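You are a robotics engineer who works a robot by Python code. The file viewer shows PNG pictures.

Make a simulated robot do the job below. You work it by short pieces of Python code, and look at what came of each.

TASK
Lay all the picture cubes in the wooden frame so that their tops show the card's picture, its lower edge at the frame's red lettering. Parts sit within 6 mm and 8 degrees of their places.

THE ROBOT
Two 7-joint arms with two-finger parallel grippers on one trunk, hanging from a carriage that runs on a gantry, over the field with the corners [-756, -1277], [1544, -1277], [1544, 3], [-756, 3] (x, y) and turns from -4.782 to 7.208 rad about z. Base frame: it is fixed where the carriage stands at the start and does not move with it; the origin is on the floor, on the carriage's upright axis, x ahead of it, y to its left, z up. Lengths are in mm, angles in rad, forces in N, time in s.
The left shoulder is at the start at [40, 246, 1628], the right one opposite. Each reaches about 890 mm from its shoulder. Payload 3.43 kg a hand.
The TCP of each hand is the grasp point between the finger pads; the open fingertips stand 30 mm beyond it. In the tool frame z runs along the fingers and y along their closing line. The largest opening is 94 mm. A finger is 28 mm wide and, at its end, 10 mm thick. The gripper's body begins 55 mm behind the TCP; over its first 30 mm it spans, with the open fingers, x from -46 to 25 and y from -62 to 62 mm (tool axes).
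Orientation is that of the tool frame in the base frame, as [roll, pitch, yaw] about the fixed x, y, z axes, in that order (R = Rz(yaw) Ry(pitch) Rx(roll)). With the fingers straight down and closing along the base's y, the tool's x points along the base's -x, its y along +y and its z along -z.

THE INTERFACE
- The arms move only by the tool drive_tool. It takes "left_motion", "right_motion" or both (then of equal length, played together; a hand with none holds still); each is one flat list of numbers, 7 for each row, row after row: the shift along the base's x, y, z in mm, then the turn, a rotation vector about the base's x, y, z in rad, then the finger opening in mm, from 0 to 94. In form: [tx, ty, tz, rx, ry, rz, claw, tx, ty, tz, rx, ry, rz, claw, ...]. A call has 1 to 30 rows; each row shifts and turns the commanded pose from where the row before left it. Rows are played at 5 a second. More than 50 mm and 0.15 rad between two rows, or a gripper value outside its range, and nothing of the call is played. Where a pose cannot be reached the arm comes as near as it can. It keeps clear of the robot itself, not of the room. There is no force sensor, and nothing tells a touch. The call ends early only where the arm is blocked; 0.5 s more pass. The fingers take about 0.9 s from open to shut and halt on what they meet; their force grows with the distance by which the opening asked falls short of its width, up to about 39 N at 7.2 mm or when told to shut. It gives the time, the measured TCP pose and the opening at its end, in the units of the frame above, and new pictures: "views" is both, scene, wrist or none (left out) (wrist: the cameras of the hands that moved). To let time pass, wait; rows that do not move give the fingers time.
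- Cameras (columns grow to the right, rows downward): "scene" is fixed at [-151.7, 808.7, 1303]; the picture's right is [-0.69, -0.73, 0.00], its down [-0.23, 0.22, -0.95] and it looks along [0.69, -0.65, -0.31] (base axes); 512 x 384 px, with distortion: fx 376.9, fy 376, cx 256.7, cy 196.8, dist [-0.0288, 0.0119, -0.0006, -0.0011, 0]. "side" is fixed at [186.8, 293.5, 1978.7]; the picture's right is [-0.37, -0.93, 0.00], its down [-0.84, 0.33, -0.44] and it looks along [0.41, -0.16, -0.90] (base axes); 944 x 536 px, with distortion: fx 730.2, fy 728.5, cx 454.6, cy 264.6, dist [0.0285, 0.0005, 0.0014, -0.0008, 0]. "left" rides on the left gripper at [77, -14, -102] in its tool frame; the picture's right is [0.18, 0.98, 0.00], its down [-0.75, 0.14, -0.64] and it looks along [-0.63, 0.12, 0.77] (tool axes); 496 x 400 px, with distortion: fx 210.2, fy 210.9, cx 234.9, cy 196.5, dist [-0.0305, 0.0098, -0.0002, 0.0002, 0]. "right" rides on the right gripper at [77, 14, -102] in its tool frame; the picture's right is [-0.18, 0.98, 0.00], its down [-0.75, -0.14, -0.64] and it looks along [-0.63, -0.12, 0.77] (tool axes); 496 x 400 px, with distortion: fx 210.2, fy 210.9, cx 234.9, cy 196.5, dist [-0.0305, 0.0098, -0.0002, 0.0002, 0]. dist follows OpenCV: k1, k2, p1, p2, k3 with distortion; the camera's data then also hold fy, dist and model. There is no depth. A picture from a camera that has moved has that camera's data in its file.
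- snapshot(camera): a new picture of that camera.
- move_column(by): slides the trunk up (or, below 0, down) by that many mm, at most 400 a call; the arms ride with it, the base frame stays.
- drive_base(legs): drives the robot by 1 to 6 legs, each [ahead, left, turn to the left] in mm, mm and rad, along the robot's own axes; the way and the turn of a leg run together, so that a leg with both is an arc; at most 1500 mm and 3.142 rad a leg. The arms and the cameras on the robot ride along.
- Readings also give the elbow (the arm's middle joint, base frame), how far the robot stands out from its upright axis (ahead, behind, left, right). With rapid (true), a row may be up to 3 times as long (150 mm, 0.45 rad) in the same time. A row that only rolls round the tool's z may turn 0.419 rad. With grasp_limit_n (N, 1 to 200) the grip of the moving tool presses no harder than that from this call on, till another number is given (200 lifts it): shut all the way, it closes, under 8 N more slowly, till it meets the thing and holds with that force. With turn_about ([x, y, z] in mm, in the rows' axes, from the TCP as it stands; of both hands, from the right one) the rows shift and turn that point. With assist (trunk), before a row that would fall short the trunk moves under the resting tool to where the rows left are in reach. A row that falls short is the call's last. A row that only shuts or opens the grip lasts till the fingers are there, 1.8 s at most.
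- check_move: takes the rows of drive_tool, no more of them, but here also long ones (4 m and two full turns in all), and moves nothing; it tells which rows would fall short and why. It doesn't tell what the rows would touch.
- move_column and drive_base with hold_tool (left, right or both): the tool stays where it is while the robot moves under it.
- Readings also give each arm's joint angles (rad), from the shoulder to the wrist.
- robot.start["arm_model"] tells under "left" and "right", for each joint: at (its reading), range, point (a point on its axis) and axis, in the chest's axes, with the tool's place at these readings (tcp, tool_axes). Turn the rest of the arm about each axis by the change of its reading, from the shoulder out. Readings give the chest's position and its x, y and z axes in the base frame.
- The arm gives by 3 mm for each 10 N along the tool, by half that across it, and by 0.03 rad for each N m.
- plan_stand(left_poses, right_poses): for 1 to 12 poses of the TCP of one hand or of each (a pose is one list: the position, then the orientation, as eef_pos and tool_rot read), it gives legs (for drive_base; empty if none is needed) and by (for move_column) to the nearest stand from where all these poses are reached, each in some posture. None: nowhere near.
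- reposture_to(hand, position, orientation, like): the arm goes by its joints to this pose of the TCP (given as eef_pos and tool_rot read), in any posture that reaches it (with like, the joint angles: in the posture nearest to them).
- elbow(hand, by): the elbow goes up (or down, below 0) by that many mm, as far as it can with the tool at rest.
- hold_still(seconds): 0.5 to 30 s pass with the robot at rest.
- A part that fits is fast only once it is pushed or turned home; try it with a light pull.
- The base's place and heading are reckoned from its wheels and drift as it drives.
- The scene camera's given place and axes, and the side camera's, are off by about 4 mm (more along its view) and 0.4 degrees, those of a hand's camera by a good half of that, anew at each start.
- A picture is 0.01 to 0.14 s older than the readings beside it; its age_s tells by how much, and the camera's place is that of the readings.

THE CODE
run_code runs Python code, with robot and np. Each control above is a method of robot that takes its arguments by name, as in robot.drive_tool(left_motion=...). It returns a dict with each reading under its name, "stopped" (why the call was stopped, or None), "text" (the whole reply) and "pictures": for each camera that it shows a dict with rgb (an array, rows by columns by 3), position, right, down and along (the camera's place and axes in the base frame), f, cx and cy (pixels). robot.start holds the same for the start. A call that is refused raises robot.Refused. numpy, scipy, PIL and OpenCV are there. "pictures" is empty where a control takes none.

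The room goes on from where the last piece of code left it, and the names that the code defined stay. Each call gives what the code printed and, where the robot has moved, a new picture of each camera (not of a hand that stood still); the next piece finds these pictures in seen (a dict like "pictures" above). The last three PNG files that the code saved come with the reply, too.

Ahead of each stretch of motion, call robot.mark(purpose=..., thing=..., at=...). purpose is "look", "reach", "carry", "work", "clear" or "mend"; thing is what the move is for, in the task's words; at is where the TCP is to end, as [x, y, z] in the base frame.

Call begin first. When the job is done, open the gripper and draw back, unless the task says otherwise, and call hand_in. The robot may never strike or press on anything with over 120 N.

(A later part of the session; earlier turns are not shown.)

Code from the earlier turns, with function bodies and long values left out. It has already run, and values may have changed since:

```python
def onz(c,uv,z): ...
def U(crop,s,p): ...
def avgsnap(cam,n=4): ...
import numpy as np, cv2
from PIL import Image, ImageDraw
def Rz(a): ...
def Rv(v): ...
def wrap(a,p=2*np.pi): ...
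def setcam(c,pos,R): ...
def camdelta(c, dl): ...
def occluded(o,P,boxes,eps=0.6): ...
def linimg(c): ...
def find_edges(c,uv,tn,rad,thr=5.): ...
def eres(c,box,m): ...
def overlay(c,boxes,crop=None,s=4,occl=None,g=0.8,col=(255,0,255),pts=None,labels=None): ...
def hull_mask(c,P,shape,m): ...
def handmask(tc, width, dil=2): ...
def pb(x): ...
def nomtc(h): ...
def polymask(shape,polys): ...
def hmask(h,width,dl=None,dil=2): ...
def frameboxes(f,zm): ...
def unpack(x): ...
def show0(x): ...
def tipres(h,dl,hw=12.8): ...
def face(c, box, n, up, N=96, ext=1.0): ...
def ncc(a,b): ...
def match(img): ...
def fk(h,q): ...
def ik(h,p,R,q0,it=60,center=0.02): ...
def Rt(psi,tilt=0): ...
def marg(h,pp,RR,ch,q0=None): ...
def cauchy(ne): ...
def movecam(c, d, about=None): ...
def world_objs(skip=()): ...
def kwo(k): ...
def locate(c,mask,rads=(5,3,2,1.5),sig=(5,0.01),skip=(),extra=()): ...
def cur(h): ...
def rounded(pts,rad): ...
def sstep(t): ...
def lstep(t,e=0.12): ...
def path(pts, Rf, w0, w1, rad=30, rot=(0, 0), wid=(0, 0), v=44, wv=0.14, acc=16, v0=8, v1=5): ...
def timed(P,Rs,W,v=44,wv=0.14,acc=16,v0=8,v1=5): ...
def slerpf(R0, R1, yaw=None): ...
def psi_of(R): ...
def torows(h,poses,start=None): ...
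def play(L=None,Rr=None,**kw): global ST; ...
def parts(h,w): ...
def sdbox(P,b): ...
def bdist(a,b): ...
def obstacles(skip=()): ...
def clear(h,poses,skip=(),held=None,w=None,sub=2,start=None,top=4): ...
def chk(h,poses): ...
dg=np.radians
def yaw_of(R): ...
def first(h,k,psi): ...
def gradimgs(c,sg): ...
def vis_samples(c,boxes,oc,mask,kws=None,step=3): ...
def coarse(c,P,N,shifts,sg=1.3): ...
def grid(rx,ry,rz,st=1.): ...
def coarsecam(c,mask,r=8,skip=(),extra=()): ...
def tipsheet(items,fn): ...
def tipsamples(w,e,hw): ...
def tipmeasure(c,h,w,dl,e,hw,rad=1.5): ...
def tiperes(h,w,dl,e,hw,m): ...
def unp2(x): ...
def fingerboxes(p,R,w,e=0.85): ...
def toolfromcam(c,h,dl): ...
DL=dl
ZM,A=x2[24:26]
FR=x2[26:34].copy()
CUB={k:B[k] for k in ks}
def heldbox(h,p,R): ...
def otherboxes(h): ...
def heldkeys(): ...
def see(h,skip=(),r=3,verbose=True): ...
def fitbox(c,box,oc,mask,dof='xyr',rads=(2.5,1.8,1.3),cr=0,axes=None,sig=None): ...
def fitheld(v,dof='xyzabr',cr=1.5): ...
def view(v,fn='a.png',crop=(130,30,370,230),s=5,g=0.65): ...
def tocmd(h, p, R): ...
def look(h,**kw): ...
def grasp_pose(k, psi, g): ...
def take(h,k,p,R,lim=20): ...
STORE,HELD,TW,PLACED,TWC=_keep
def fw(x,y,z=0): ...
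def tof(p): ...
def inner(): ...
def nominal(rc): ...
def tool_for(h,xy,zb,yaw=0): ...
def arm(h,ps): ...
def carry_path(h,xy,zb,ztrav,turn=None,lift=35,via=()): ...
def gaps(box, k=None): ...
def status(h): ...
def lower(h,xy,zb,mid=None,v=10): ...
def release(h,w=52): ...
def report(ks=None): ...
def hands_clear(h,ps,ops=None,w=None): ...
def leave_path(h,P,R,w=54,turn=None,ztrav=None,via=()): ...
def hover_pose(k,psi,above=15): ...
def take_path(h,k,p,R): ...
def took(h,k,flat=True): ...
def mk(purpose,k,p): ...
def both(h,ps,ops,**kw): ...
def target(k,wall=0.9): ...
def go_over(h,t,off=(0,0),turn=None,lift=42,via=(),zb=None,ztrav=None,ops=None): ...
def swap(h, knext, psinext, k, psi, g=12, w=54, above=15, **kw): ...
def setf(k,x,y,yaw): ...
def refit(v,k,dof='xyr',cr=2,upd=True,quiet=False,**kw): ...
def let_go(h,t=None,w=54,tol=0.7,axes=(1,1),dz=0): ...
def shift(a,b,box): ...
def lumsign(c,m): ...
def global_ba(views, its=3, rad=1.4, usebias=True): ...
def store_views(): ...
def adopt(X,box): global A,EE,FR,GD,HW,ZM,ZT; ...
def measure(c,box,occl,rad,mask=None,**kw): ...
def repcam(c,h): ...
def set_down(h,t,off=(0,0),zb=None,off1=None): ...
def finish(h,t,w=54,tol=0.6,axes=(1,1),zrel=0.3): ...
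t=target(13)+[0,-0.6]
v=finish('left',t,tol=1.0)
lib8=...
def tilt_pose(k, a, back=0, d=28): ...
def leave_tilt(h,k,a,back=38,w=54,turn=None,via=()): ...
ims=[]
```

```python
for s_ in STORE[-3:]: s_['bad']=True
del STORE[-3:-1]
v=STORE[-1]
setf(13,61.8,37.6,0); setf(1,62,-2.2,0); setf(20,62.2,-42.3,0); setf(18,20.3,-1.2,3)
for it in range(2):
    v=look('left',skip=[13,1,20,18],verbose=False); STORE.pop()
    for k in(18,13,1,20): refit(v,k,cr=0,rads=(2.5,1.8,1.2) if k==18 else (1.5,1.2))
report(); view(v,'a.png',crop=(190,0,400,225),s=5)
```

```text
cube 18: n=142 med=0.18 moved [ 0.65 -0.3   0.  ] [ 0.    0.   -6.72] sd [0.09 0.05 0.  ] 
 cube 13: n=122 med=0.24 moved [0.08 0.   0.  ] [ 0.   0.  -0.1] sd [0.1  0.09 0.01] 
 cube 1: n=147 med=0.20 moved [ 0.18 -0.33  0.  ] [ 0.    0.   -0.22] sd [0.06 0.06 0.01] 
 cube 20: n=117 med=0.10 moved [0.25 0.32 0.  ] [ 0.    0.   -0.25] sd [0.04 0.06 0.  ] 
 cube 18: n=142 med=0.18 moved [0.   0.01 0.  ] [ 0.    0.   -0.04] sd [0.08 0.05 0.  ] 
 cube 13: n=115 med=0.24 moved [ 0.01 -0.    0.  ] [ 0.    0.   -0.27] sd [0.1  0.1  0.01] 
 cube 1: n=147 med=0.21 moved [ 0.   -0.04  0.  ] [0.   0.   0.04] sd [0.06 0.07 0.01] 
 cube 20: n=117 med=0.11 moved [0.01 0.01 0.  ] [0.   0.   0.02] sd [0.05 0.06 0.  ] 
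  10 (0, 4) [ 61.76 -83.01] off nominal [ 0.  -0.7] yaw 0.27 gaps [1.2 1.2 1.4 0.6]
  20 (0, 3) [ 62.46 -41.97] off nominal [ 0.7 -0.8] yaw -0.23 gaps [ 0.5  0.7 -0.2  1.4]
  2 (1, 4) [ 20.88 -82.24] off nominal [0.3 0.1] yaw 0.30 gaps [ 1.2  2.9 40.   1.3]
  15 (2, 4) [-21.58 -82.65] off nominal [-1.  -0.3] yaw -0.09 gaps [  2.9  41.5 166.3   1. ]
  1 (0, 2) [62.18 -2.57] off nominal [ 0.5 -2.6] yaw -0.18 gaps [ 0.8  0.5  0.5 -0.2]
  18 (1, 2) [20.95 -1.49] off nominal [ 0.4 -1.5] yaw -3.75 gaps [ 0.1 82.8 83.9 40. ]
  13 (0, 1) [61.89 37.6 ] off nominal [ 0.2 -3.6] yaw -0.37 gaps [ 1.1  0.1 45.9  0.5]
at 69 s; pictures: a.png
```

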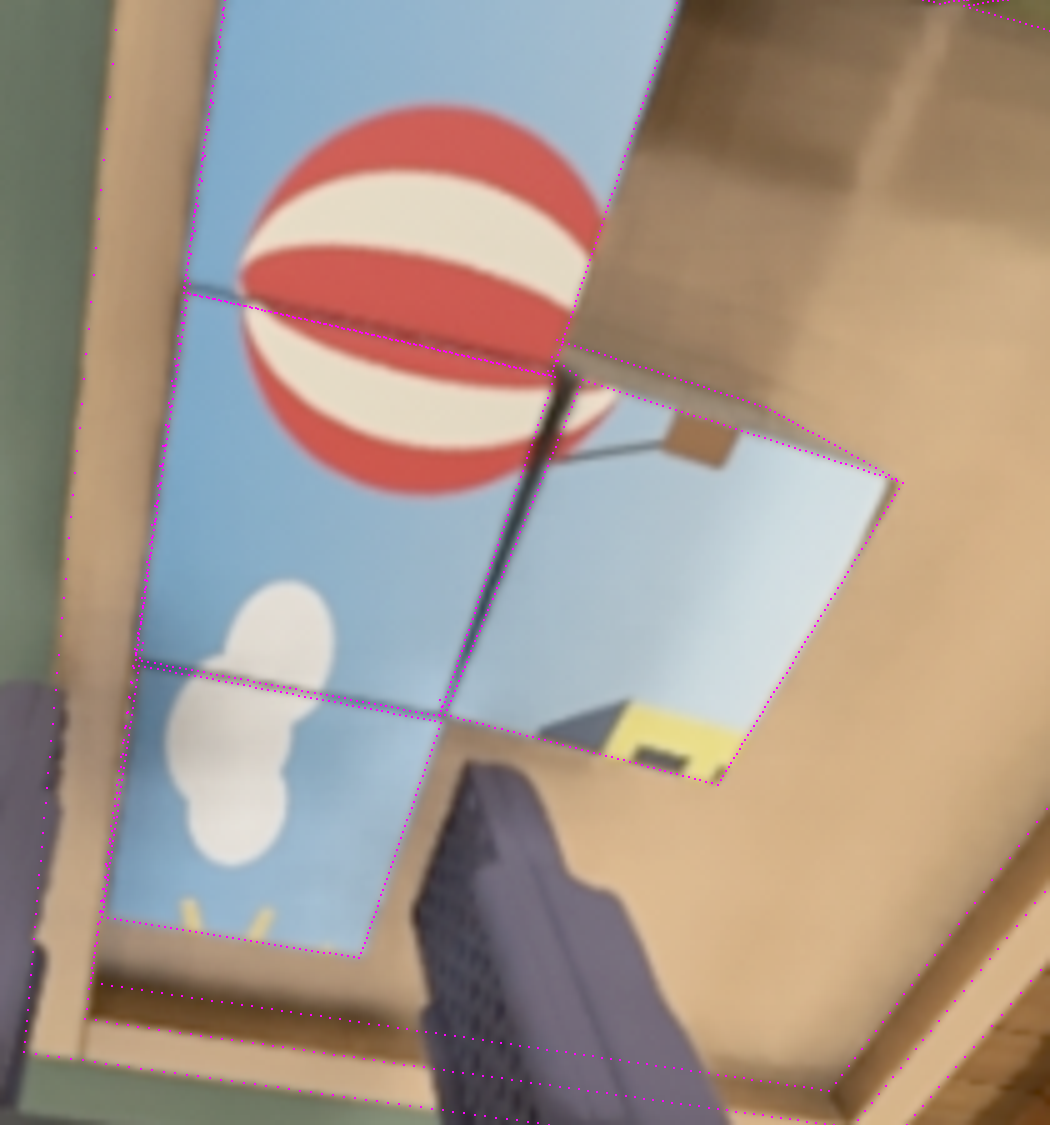

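```python
v=look('right',verbose=False); refit(v,19)
Pm=fw(21.0,2.3,FR[7]+A+30+4); Rm=Rt(FR[2])
pl=leave_path('left',Pm,Rm,w=60,ztrav=FR[7]+A+30+12)
p,R=grasp_pose(19,dg(91),10); pr=take_path('right',19,p,R)
robot.mark(purpose='mend',thing='picture cube (sky and basket)',at=[float(round(x)) for x in Pm-[0,0,14]])
both('right',pr,pl,grasp_limit_n=20)
took('right',19)
v=look('left'); refit(v,18,cr=1); print(tof(v['p'])); view(v,'a.png',crop=(130,30,370,230),s=4.5)
```

```text
cube 19: n=146 med=0.17 moved [-0.13 -0.12  0.  ] [ 0.    0.   -0.13] sd [0.11 0.09 0.01] 
 leave n 15 turn -90 clear [(6.2, ('tip', 18), 14), (6.4, ('tip', 13), 0), (9.6, ('tip', 20), 12), (9.7, ('tip', 1), 12)] every row is in reach
 take clear [(6.3, ('tip', 19), 1), (6.3, ('fing', 19), 2), (7.8, ('fing', 17), 2)]
 hands (81, 'wrist', 'cam', 5)
t=72.7 left n=15 read-cmd [ 0.8  0.2 -0.2] [-0.001 -0.004 -0.002] w 59.4 q [-0.1   0.21 -1.09  1.43 -0.01 -1.2   1.11] cz 1628.3
t=72.7 right n=15 read-cmd [-1.1 -1.3 -0.7] [-0.001  0.     0.   ] w 39.0 q [-0.54  0.57 -0.65  1.64 -0.1  -0.88 -0.68] cz 1628.3
see right: n=181 med=0.17 vis-read [ 0.02 -1.23  0.84] [-0.001  0.     0.001] tool-cmd [-1.04 -0.42 -0.91] [-0.002 -0.001  0.002]
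 cube was at [ 1.12 -0.12 39.27] skew [ 0.01 -0.17 -0.15]
 held 19: n=115 med=0.14 at [ 0.91  0.   39.27] was [ 1.12  0.   39.27] skew [-0.   -0.17  0.  ] sd [0.074]
see left: n=931 med=0.22 vis-read [-0.93  0.77 -0.99] [ 0.002 -0.001  0.   ] tool-cmd [ 0.66  0.07 -0.88] [-0.003 -0.005 -0.002]
 cube 18: n=148 med=0.13 moved [-0.3  -0.06  0.  ] [0.   0.   0.45] sd [0.08 0.1  0.01] 
[ 20.219   2.812 940.541]
at 73 s; pictures: scene, right, left, side, a.png
```

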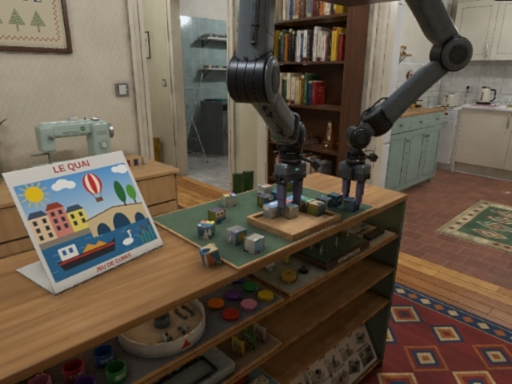

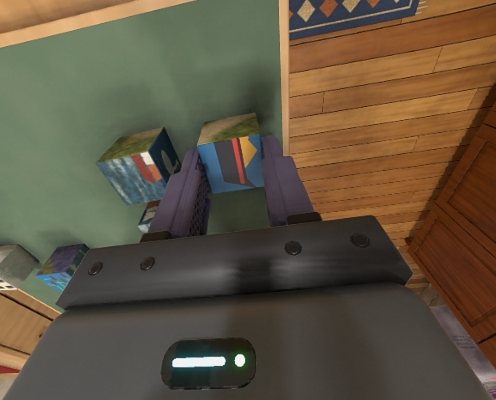

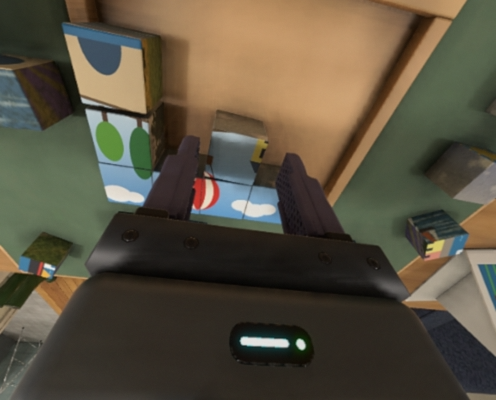

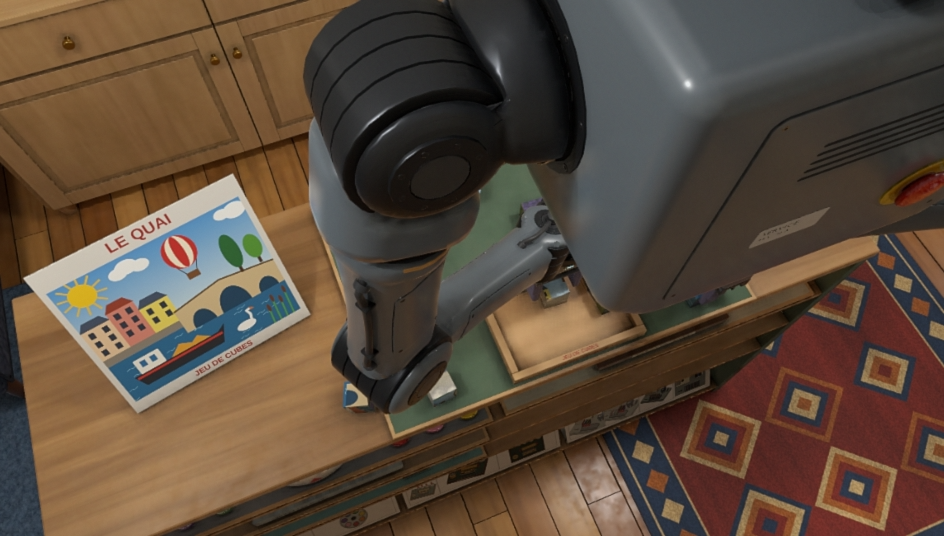

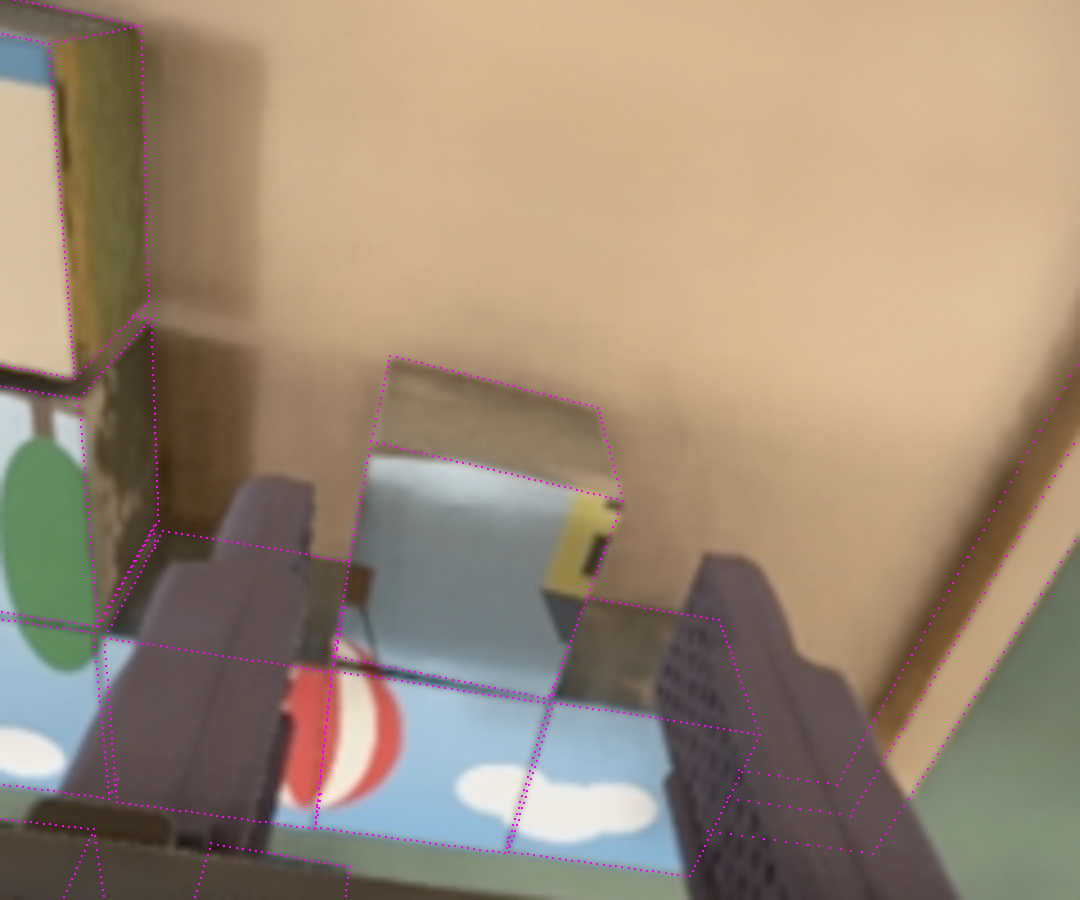

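```python
P=fw(20.5,2.3,FR[7]+A+30-16)
ps=take_path('left',18,P,Rm); play(ps,grasp_limit_n=20)
p,R,w=cur('left'); mk('clear',18,p); play([(p,R,54)])
setf(18,20.8,2.3,0)
v=look('left',skip=[18]); refit(v,18,cr=2); refit(v,2,cr=0); refit(v,15,cr=0); report(); view(v,'a.png',crop=(130,30,370,230),s=4.5)
for s_ in STORE[:-1]: s_['old']=True
```

```text
take clear [(5.3, ('tip', 18), 0), (5.6, ('fing', 18), 1), (8.4, ('fing', 13), 2)]
t=75.0 left n=5 read-cmd [1.5 0.3 0.6] [ 0.001 -0.004  0.006] w 39.0 q [-0.09  0.18 -1.08  1.35 -0.01 -1.15  1.11] cz 1628.3
t=75.8 left n=1 read-cmd [1.6 0.2 0.7] [ 0.001 -0.004  0.006] w 54.1 q [-0.09  0.18 -1.08  1.35 -0.01 -1.15  1.11] cz 1628.2
see left: n=814 med=0.21 vis-read [-0.63  0.08 -0.17] [-0.002  0.001 -0.001] tool-cmd [ 1.34 -0.26 -0.11] [ 0.001 -0.003  0.004]
 cube 18: n=160 med=0.15 moved [-0.73 -0.36  0.  ] [0.   0.   0.39] sd [0.07 0.1  0.01] 
 cube 2: n=147 med=0.26 moved [0.25 0.16 0.  ] [0. 0. 0.] sd [0.11 0.09 0.01] 
 cube 15: n=244 med=0.13 moved [-0.08 -0.02  0.  ] [ 0.    0.   -0.17] sd [0.04 0.04 0.  ] 
  10 (0, 4) [ 61.76 -83.01] off nominal [ 0.  -0.7] yaw 0.27 gaps [1.2 1.  1.4 0.6]
  20 (0, 3) [ 62.46 -41.97] off nominal [ 0.7 -0.8] yaw -0.23 gaps [  0.5 125.5  -0.2   1.4]
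  2 (1, 4) [ 21.14 -82.07] off nominal [0.6 0.2] yaw 0.30 gaps [ 1.   3.2 44.3  1.5]
  15 (2, 4) [-21.65 -82.68] off nominal [-1.1 -0.4] yaw -0.26 gaps [  3.2  41.3 166.3   0.9]
  1 (0, 2) [62.18 -2.57] off nominal [ 0.5 -2.6] yaw -0.18 gaps [ 0.8  2.5  0.5 -0.2]
  18 (1, 2) [20.07  1.94] off nominal [-0.5  1.9] yaw 0.39 gaps [ 2.1 83.  81.6 44.3]
  13 (0, 1) [61.89 37.6 ] off nominal [ 0.2 -3.6] yaw -0.37 gaps [ 1.1  2.1 45.9  0.5]
at 76 s; pictures: scene, left, side, a.png
```

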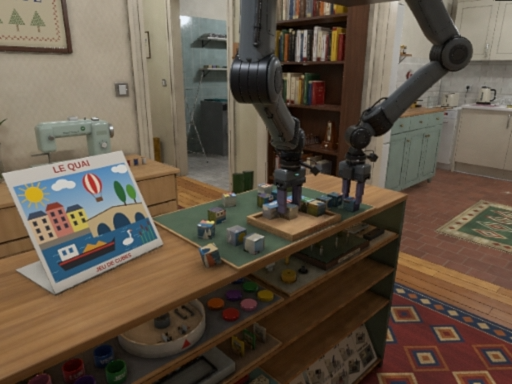

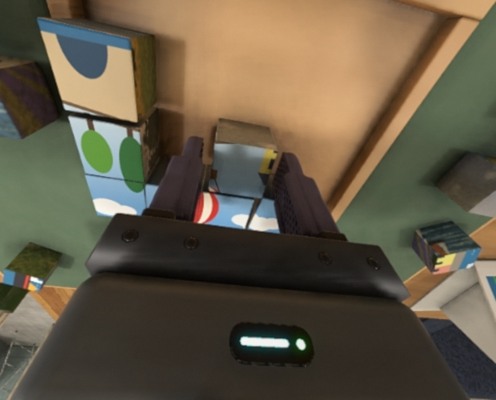

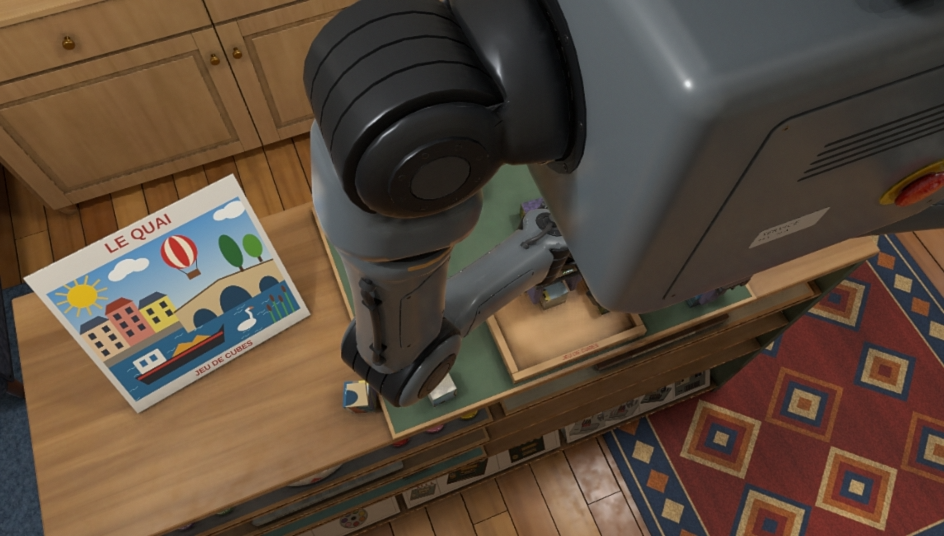

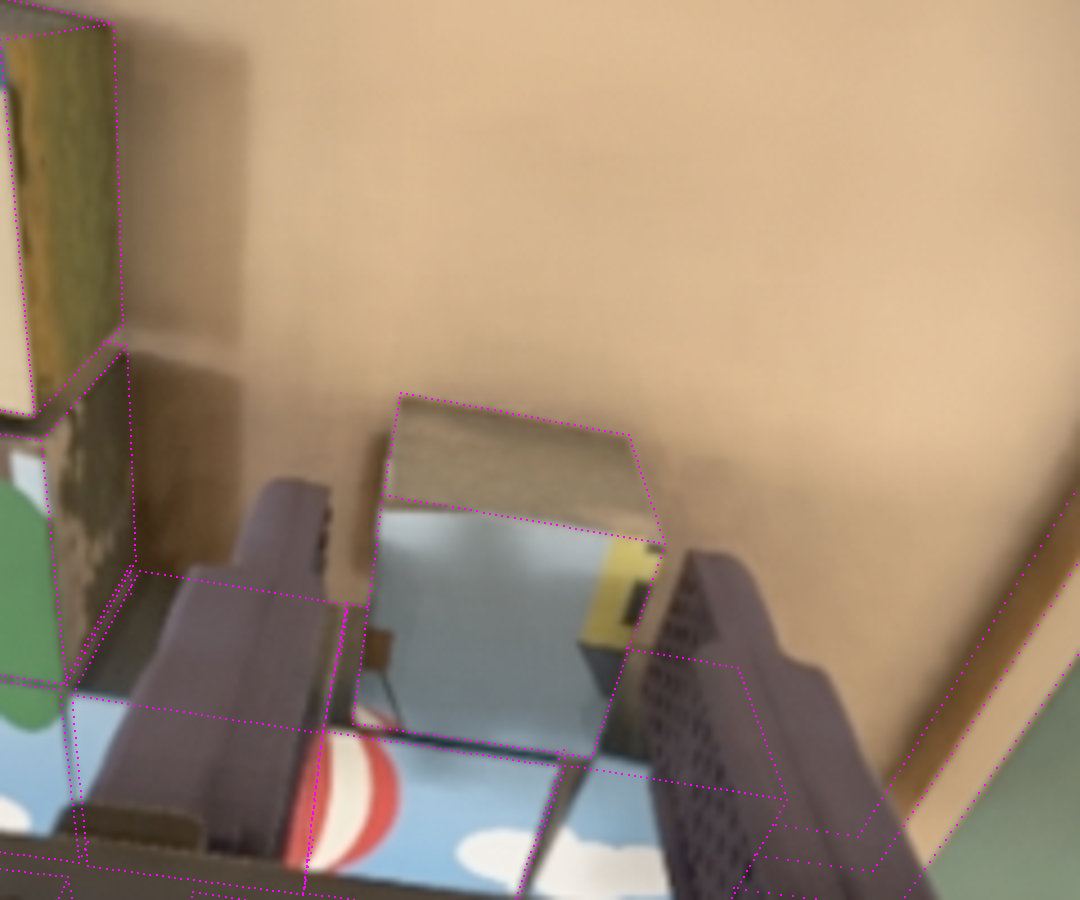

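```python
top=FR[7]+A
for q in[(591,759),(528,897),(648,766),(560,762),(520,897)]:
    print(q,tof(onz(v['c'],U((130,30),4.5,q),top)[0]).round(1))
overlay(v['c'],[],(195,170,300,240),12,g=0.7).save('a.png')
sc4=camdelta(avgsnap('scene',4),DL['scene']); O,oc=world_objs(heldkeys()); overlay(sc4,[CUB[k] for k in PLACED],(245,185,345,235),12,oc).save('b.png')
```

```text
(591, 759) [ 39.9  21.8 907.8]
(528, 897) [ 74.9  19.3 907.8]
(648, 766) [ 39.5  31.5 907.8]
(560, 762) [ 41.5  16.9 907.8]
(520, 897) [ 75.2  17.8 907.8]
at 76 s; pictures: a.png, b.png
```

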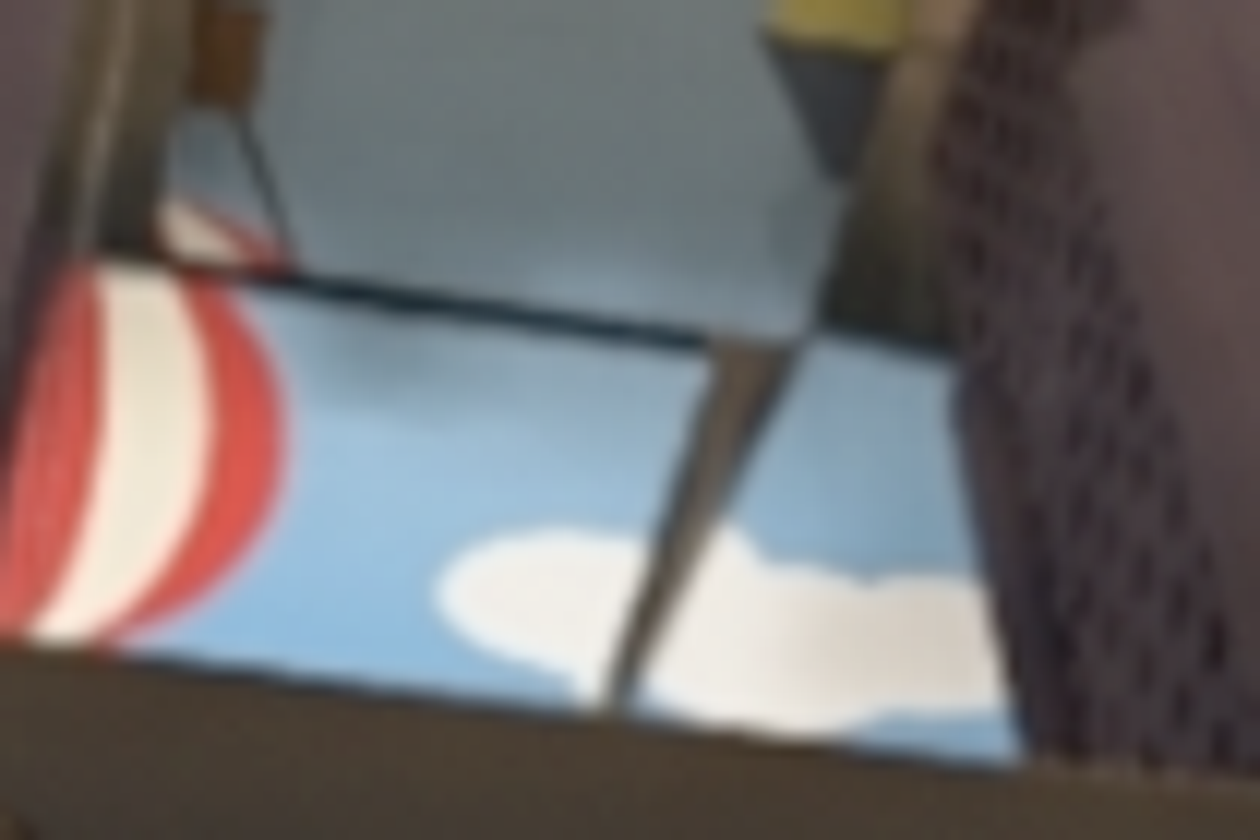

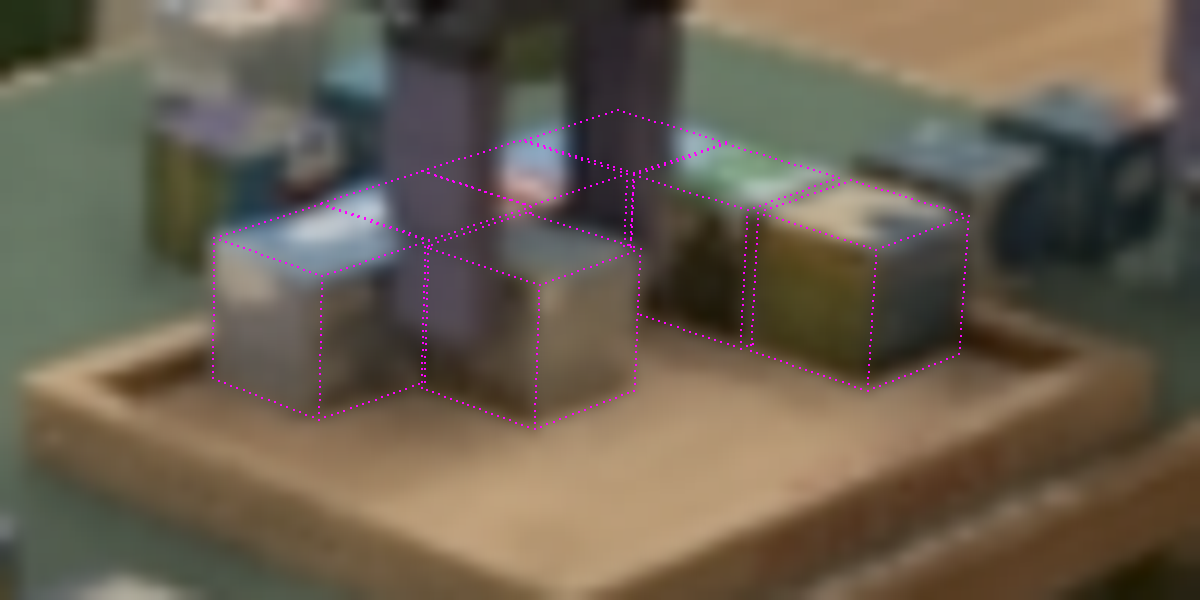

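```python
setf(13,60.9,40.1,-4); setf(1,61.9,-2.6,-0.2)
pl=leave_tilt('left',11,45)
t=target(19,0.7)+[0,2.0]
v=go_over('right',t,(3,0),turn=dg(-181),zb=FR[6]+6,ops=pl); view(v,'a.png',crop=(110,30,370,230),s=4)
v=look('left'); refit(v,11); refit(v,12); view(v,'b.png',crop=(110,30,370,230),s=4)
```

```text
leave n 10 turn -2 clear [(6.7, ('tip', 13), 0), (6.8, ('tip', 18), 0), (7.0, ('fing', 13), 0), (7.2, ('fing', 18), 0), (8.7, ('tip', 1), 0), (8.9, ('tip', 20), 0)] every row is in reach
 carry n 27 turn -181 clear [(8.4, ('held', 'rim0'), 26), (17.0, ('fing', 17), 0), (17.8, ('tip', 17), 0), (18.0, ('held', 15), 15)] right hand would fall short: row 23, 24, 25, 26 (row 23: the arm would meet the other arm; short by 4.0 mm and 0.052 rad; another posture of the arm reaches the last pose; with assist the robot looks for a place from which the rows are in reach)
 hands (58, 'cam', 'body', 26)
t=82.5 left n=27 read-cmd [ 2.7  1.4 -0.1] [-0.003 -0.002  0.001] w 54.1 q [-0.04  0.56 -1.92  1.21  1.23 -0.51  1.11] cz 1628.9
t=82.5 right n=27 read-cmd [-0.5 -1.7 -1.7] [-0.005  0.005  0.003] w 39.0 q [-0.58 -0.13 -0.7   1.44  0.77 -0.89  1.49] cz 1628.9
see right: n=785 med=0.27 vis-read [ 0.21 -0.32 -0.59] [-0.001  0.    -0.001] tool-cmd [-1.5  -1.89 -1.57] [-0.002  0.005  0.004]
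 held 19: n=113 med=0.19 at [ 0.8   0.   39.27] was [ 0.91  0.   39.27] skew [-0.   -0.17  0.  ] sd [0.078]
 held in frame [-59.99   0.23] bottom-floor 16.48 tips-tops 5.88 rot [-0.28  0.23  0.15] gaps far/near/left/right [40.4  2.9 83.3 43.2]
see left: n=651 med=0.24 vis-read [-0.63  0.98 -0.75] [-0.001 -0.002  0.002] tool-cmd [ 2.14  0.87 -0.57] [-0.003 -0.003  0.001]
 cube 11: n=77 med=0.14 moved [-0.29 -0.07  0.  ] [-0.   -0.    0.04] sd [0.38 0.17 0.01] WEAK
 cube 12: n=244 med=0.19 moved [0.02 0.1  0.  ] [0.   0.   0.34] sd [0.07 0.08 0.  ]
at 82 s; pictures: scene, right, left, side, a.png, b.png
```

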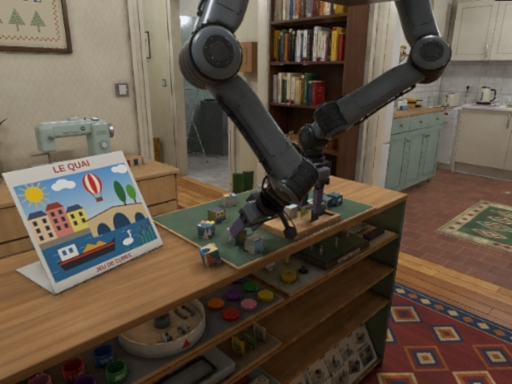

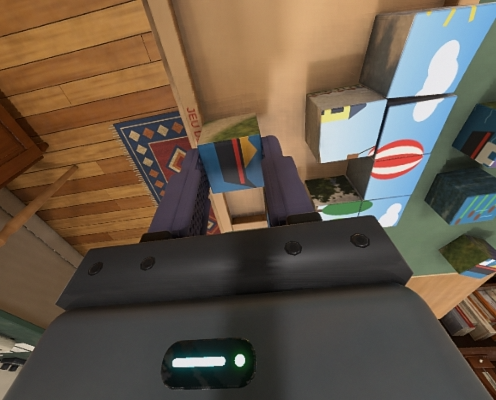

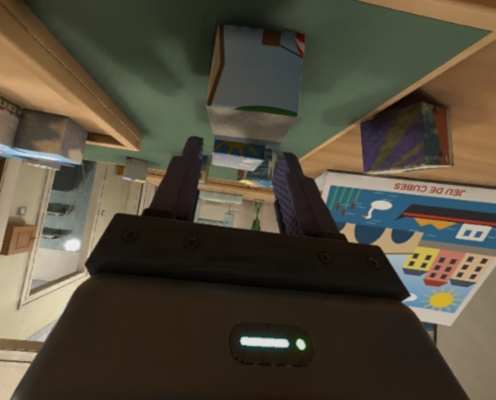

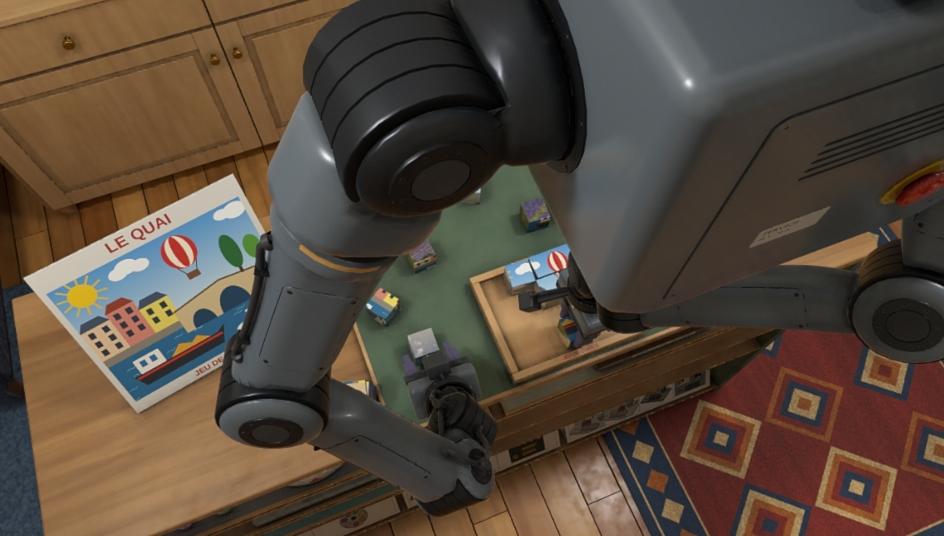

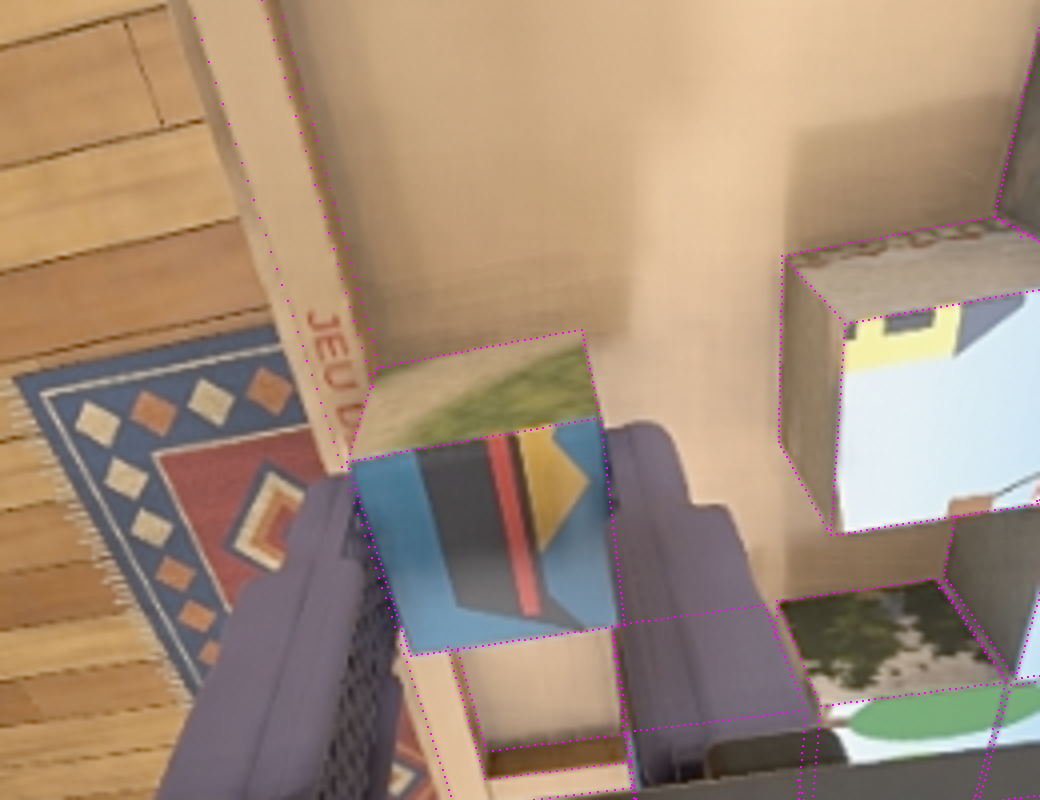

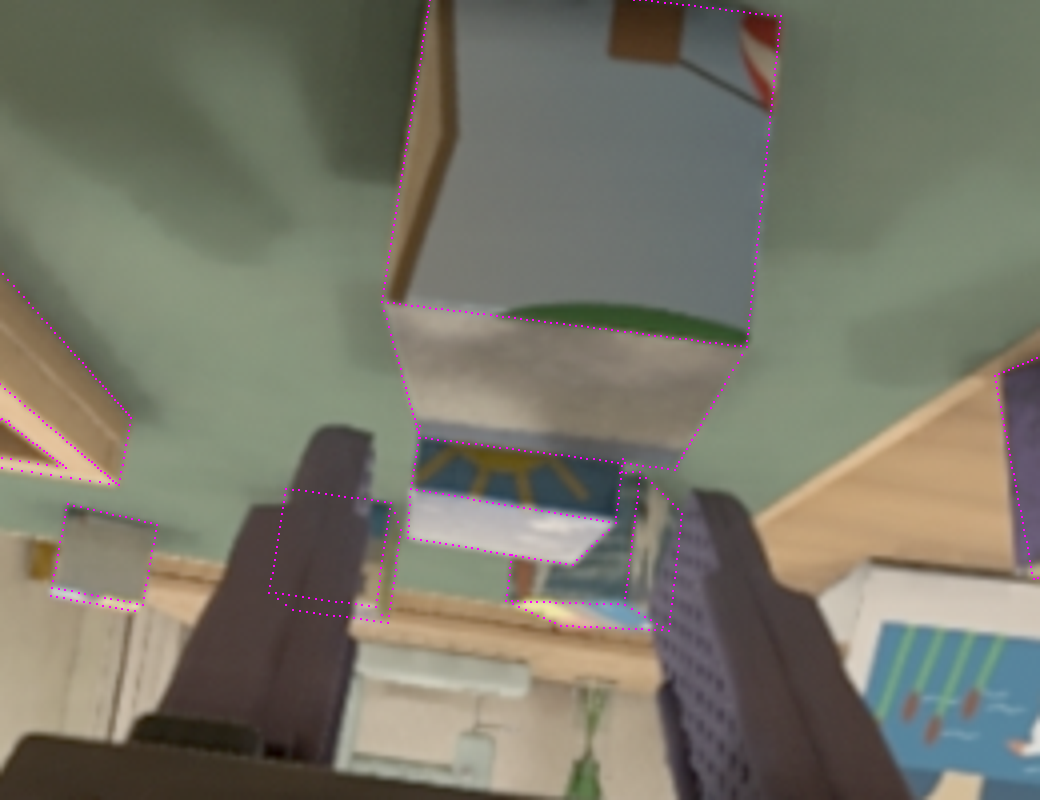

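```python
v=set_down('right',t,(2.5,0))
v=finish('right',t,tol=1.0); refit(v,13,cr=2); refit(v,1,cr=0); refit(v,18,cr=0); report(); view(v,'a.png',crop=(170,0,496,240),s=4)
```

```text
t=83.7 right n=4 read-cmd [-1.7 -2.3 -0.2] [0.001 0.004 0.006] w 39.0 q [-0.55 -0.1  -0.72  1.39  0.69 -0.88  1.61] cz 1629.6
see right: n=733 med=0.27 vis-read [-1.41 -1.07  1.03] [-0.001  0.    -0.001] tool-cmd [-1.46 -2.81 -0.23] [-0.002  0.003  0.007]
 held 19: n=115 med=0.18 at [ 0.82  0.   39.27] was [ 0.8   0.   39.27] skew [-0.   -0.17  0.  ] sd [0.078]
 held in frame [-62.47   0.91] bottom-floor 2.06 tips-tops -8.52 rot [ 0.02 -0.16  0.15] gaps far/near/left/right [42.9  0.5 82.7 84.5]
 finish [ 0.1  1.1 -1.8] 2
t=84.5 right n=2 read-cmd [-1.1 -3.  -0.8] [0.001 0.004 0.006] w 39.0 q [-0.55 -0.1  -0.72  1.38  0.69 -0.87  1.61] cz 1629.7
 held in frame [-62.43   2.48] bottom-floor 0.00 tips-tops -10.57 rot [ 0.04 -0.13  0.18] gaps far/near/left/right [42.8  0.5 81.1 86.1]
t=85.3 right n=1 read-cmd [-1.1 -2.9 -0.8] [0.001 0.004 0.006] w 54.3 q [-0.55 -0.1  -0.72  1.38  0.69 -0.87  1.61] cz 1629.7
see right: n=690 med=0.26 vis-read [-1.04 -0.59  1.55] [-0.001  0.002 -0.   ] tool-cmd [-1.46 -2.29 -0.53] [-0.002  0.003  0.008]
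 cube 19: n=161 med=0.24 moved [0.26 0.13 0.  ] [0.   0.   0.09] sd [0.1  0.09 0.01] 
  19 (3, 2) [-62.18   2.6 ] off nominal [-0.5  2.6] yaw 0.28 gaps [42.6  0.8 81.  86.2]
 cube 13: n=165 med=0.16 moved [-0.32  0.25  0.  ] [ 0.    0.   -1.33] sd [0.06 0.07 0.01] 
 cube 1: n=146 med=0.07 moved [ 0.03 -0.43  0.  ] [0.   0.   0.14] sd [0.06 0.06 0.  ] 
 cube 18: n=206 med=0.15 moved [0.14 0.09 0.  ] [0.   0.   0.08] sd [0.06 0.06 0.  ] 
  10 (0, 4) [ 61.76 -83.01] off nominal [ 0.  -0.7] yaw 0.27 gaps [1.2 1.  1.4 0.6]
  20 (0, 3) [ 62.46 -41.97] off nominal [ 0.7 -0.8] yaw -0.23 gaps [  0.5 125.5  -0.6   1.4]
  2 (1, 4) [ 21.14 -82.07] off nominal [0.6 0.2] yaw 0.30 gaps [ 1.   3.2 44.4  1.5]
  15 (2, 4) [-21.65 -82.68] off nominal [-1.1 -0.4] yaw -0.26 gaps [  3.2  41.3 166.3   0.9]
  1 (0, 2) [61.93 -3.03] off nominal [ 0.2 -3. ] yaw -0.06 gaps [ 1.1  2.1  2.2 -0.6]
  18 (1, 2) [20.22  2.03] off nominal [-0.4  2. ] yaw 0.47 gaps [-1.  42.7 81.5 44.4]
  13 (0, 1) [60.58 40.34] off nominal [-1.1 -0.8] yaw -5.33 gaps [ 0.7 -1.  41.6  2.2]
  19 (3, 2) [-62.18   2.6 ] off nominal [-0.5  2.6] yaw 0.28 gaps [42.7  0.8 81.  86.2]
at 85 s; pictures: scene, right, side, a.png
```

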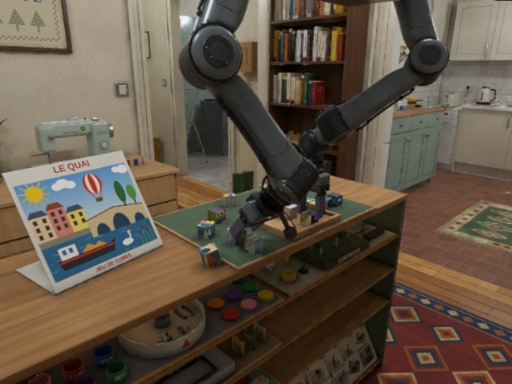

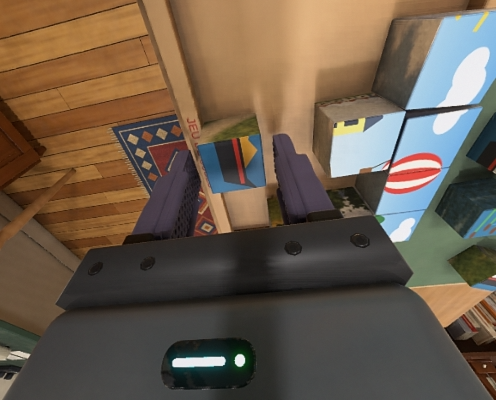

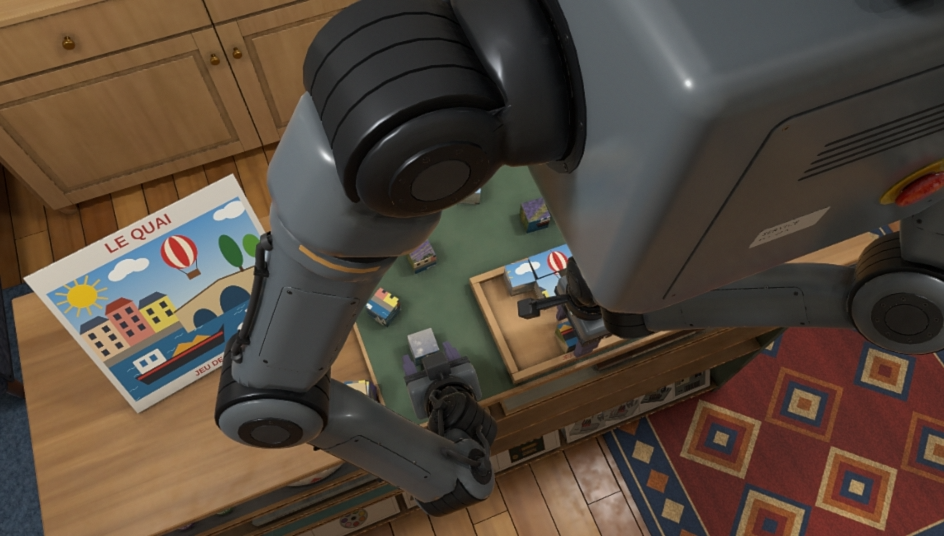

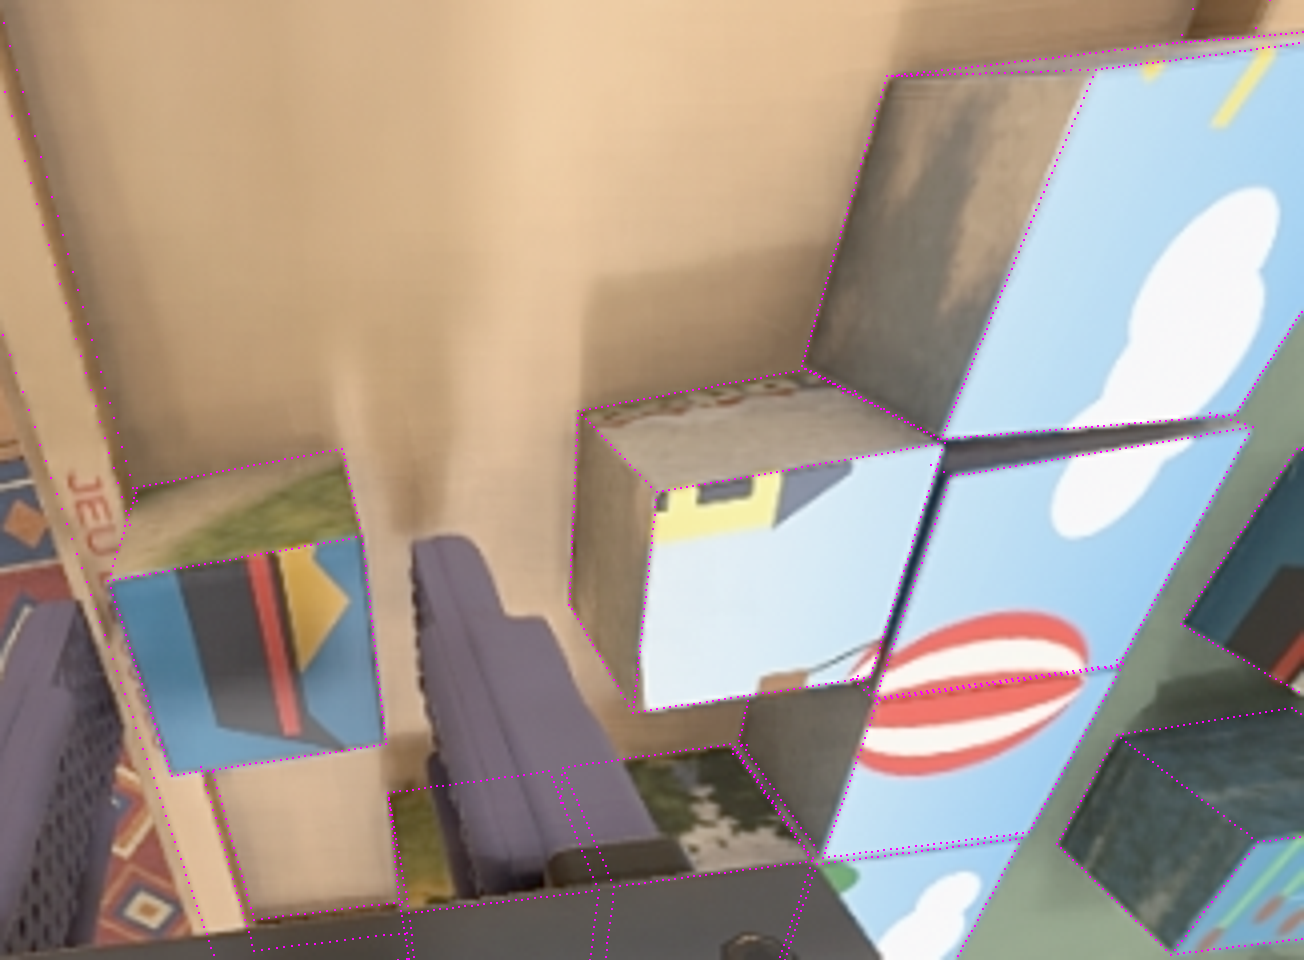

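```python
lib9=r'''
def took_tilt(h,k):
    p,R=toolfromcam(repcam(avgsnap(h,1),h),h,DL[h]); hp=R.T@(CUB[k][0]-p); hp[1]=0
    HELD[h]=(k,hp,R.T@CUB[k][1])
    v=look(h); p,R=TW[h]; hp=R.T@(CUB[k][0]-p); hR=R.T@CUB[k][1]
    # the pads square the cube about the closing line
    j=np.abs(hR[1]).argmax(); ax=hR[:,j]*np.sign(hR[1,j]); cr=np.cross(ax,[0,1,0]); hR=Rv(cr)@hR
    print(' cube was at',hp.round(2),'squared by',np.degrees(cr).round(2)); hp[1]=0
    HELD[h]=(k,hp,hR); return v
def flip_path(h,xy,psir,lift=22,zb=0.8,quiet=False,rot0=6):
    k,hp,hR=HELD[h]; pw,Rw=TW[h]; c0=pw+Rw@hp; Rc0=Rw@hR
    # level the cube with its picture up, then turn it about z so that the hand's yaw is psir
    n=Rc0[:,2]; ax=np.cross(n,[0,0,1]); R1=Rv(ax/np.linalg.norm(ax)*np.arccos(n[2]))@Rw
    turn=wrap(dg(psir)-psi_of(R1)); R1=Rz(turn)@R1
    c1=np.r_[xy,ZM+A/2+zb]; zt=max(c0[2],c1[2])+lift
    pl=rounded([c0,np.r_[c0[:2],zt],np.r_[c1[:2],zt],c1],[(lift*.6,25),(25,lift*.6)])
    s=np.r_[0,np.cumsum(np.linalg.norm(np.diff(pl,axis=0),axis=1))]; u=np.linspace(0,s[-1],301); C=np.stack([np.interp(u,s,pl[:,i]) for i in range(3)],1)
    f=slerpf(Rw,R1,turn); Rs=[f(t) for t in lstep((u-rot0)/(s[-1]-rot0-7),0.2)]
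    cm=[tocmd(h,c-R@hp,R) for c,R in zip(C,Rs)]
    ps=timed(np.array([c[0] for c in cm]),[c[1] for c in cm],np.zeros(len(cm)),v=40,acc=14,v0=8,v1=4)
    print(' flip',xy,psir,'n',len(ps),'clear',clear(h,ps,skip=heldkeys(),held=HELD[h][1:],w=44,top=5),chk(h,ps)['text'])
    return ps
'''
open('lib9.py','w').write(lib9); exec(lib9)
v=look('left',verbose=False)
pr=leave_path('right',*hover_pose(7,-88))
p,R=tilt_pose(11,45); pt=take_path('left',11,p,R)
mk('reach',11,p); both('left',pt,pr,grasp_limit_n=20)
v=took_tilt('left',11); view(v,'a.png',crop=(150,80,350,230),s=5)
for xy,ps_ in[((565,155),0),((555,150),-20),((565,170),30),((565,170),60)]: flip_path('left',xy,ps_)
```

```text
leave n 9 turn 2 clear [(5.8, ('tip', 19), 0), (9.8, ('fing', 19), 0), (16.4, ('tip', 7), 8), (18.7, ('tip', 18), 1)] every row is in reach
 take clear [(6.2, ('tip', 11), 3), (6.2, ('fing', 11), 3), (8.8, ('tip', 'mat'), 3)]
 hands (55, 'body', 'cam', 0)
t=88.3 left n=9 read-cmd [ 3.5 -1.5 -0.1] [-0.002 -0.003 -0.005] w 39.3 q [-0.02  0.51 -1.88  1.1   1.13 -0.49  1.18] cz 1629.3
t=88.3 right n=9 read-cmd [-4.3 -2.4  0.1] [ 0.002  0.001 -0.002] w 54.3 q [-0.19 -0.14 -0.31  1.34  0.46 -1.16  1.4 ] cz 1629.3
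see left: n=439 med=0.28 vis-read [ 0.05 -0.18 -0.61] [-0.    -0.003  0.   ] tool-cmd [ 2.11 -0.28  0.53] [-0.002 -0.005 -0.004]
 cube was at [ 0.82  1.4  28.72] squared by [ 0.17 -0.    0.2 ]
 flip (565, 155) 0 n 15 clear [(6.7, ('body', 9), 14), (8.6, ('tip', 'mat'), 14), (9.7, ('fing', 12), 0), (15.6, ('fing', 'mat'), 14), (16.3, ('held', 12), 6)] every row is in reach
 flip (555, 150) -20 n 15 clear [(8.6, ('tip', 'mat'), 14), (9.8, ('fing', 12), 0), (12.0, ('held', 12), 6), (15.1, ('fing', 'rim3'), 14), (15.6, ('fing', 'mat'), 14)] every row is in reach
 flip (565, 170) 30 n 15 clear [(6.6, ('body', 9), 14), (8.6, ('tip', 'mat'), 14), (9.7, ('fing', 12), 0), (13.8, ('held', 12), 7), (15.6, ('fing', 'mat'), 14)] every row is in reach
 flip (565, 170) 60 n 17 clear [(6.3, ('body', 9), 16), (8.6, ('tip', 'mat'), 16), (8.8, ('tip', 12), 14), (9.6, ('fing', 12), 0), (11.0, ('held', 12), 8)] every row is in reach
at 88 s; pictures: scene, right, left, side, a.png
```

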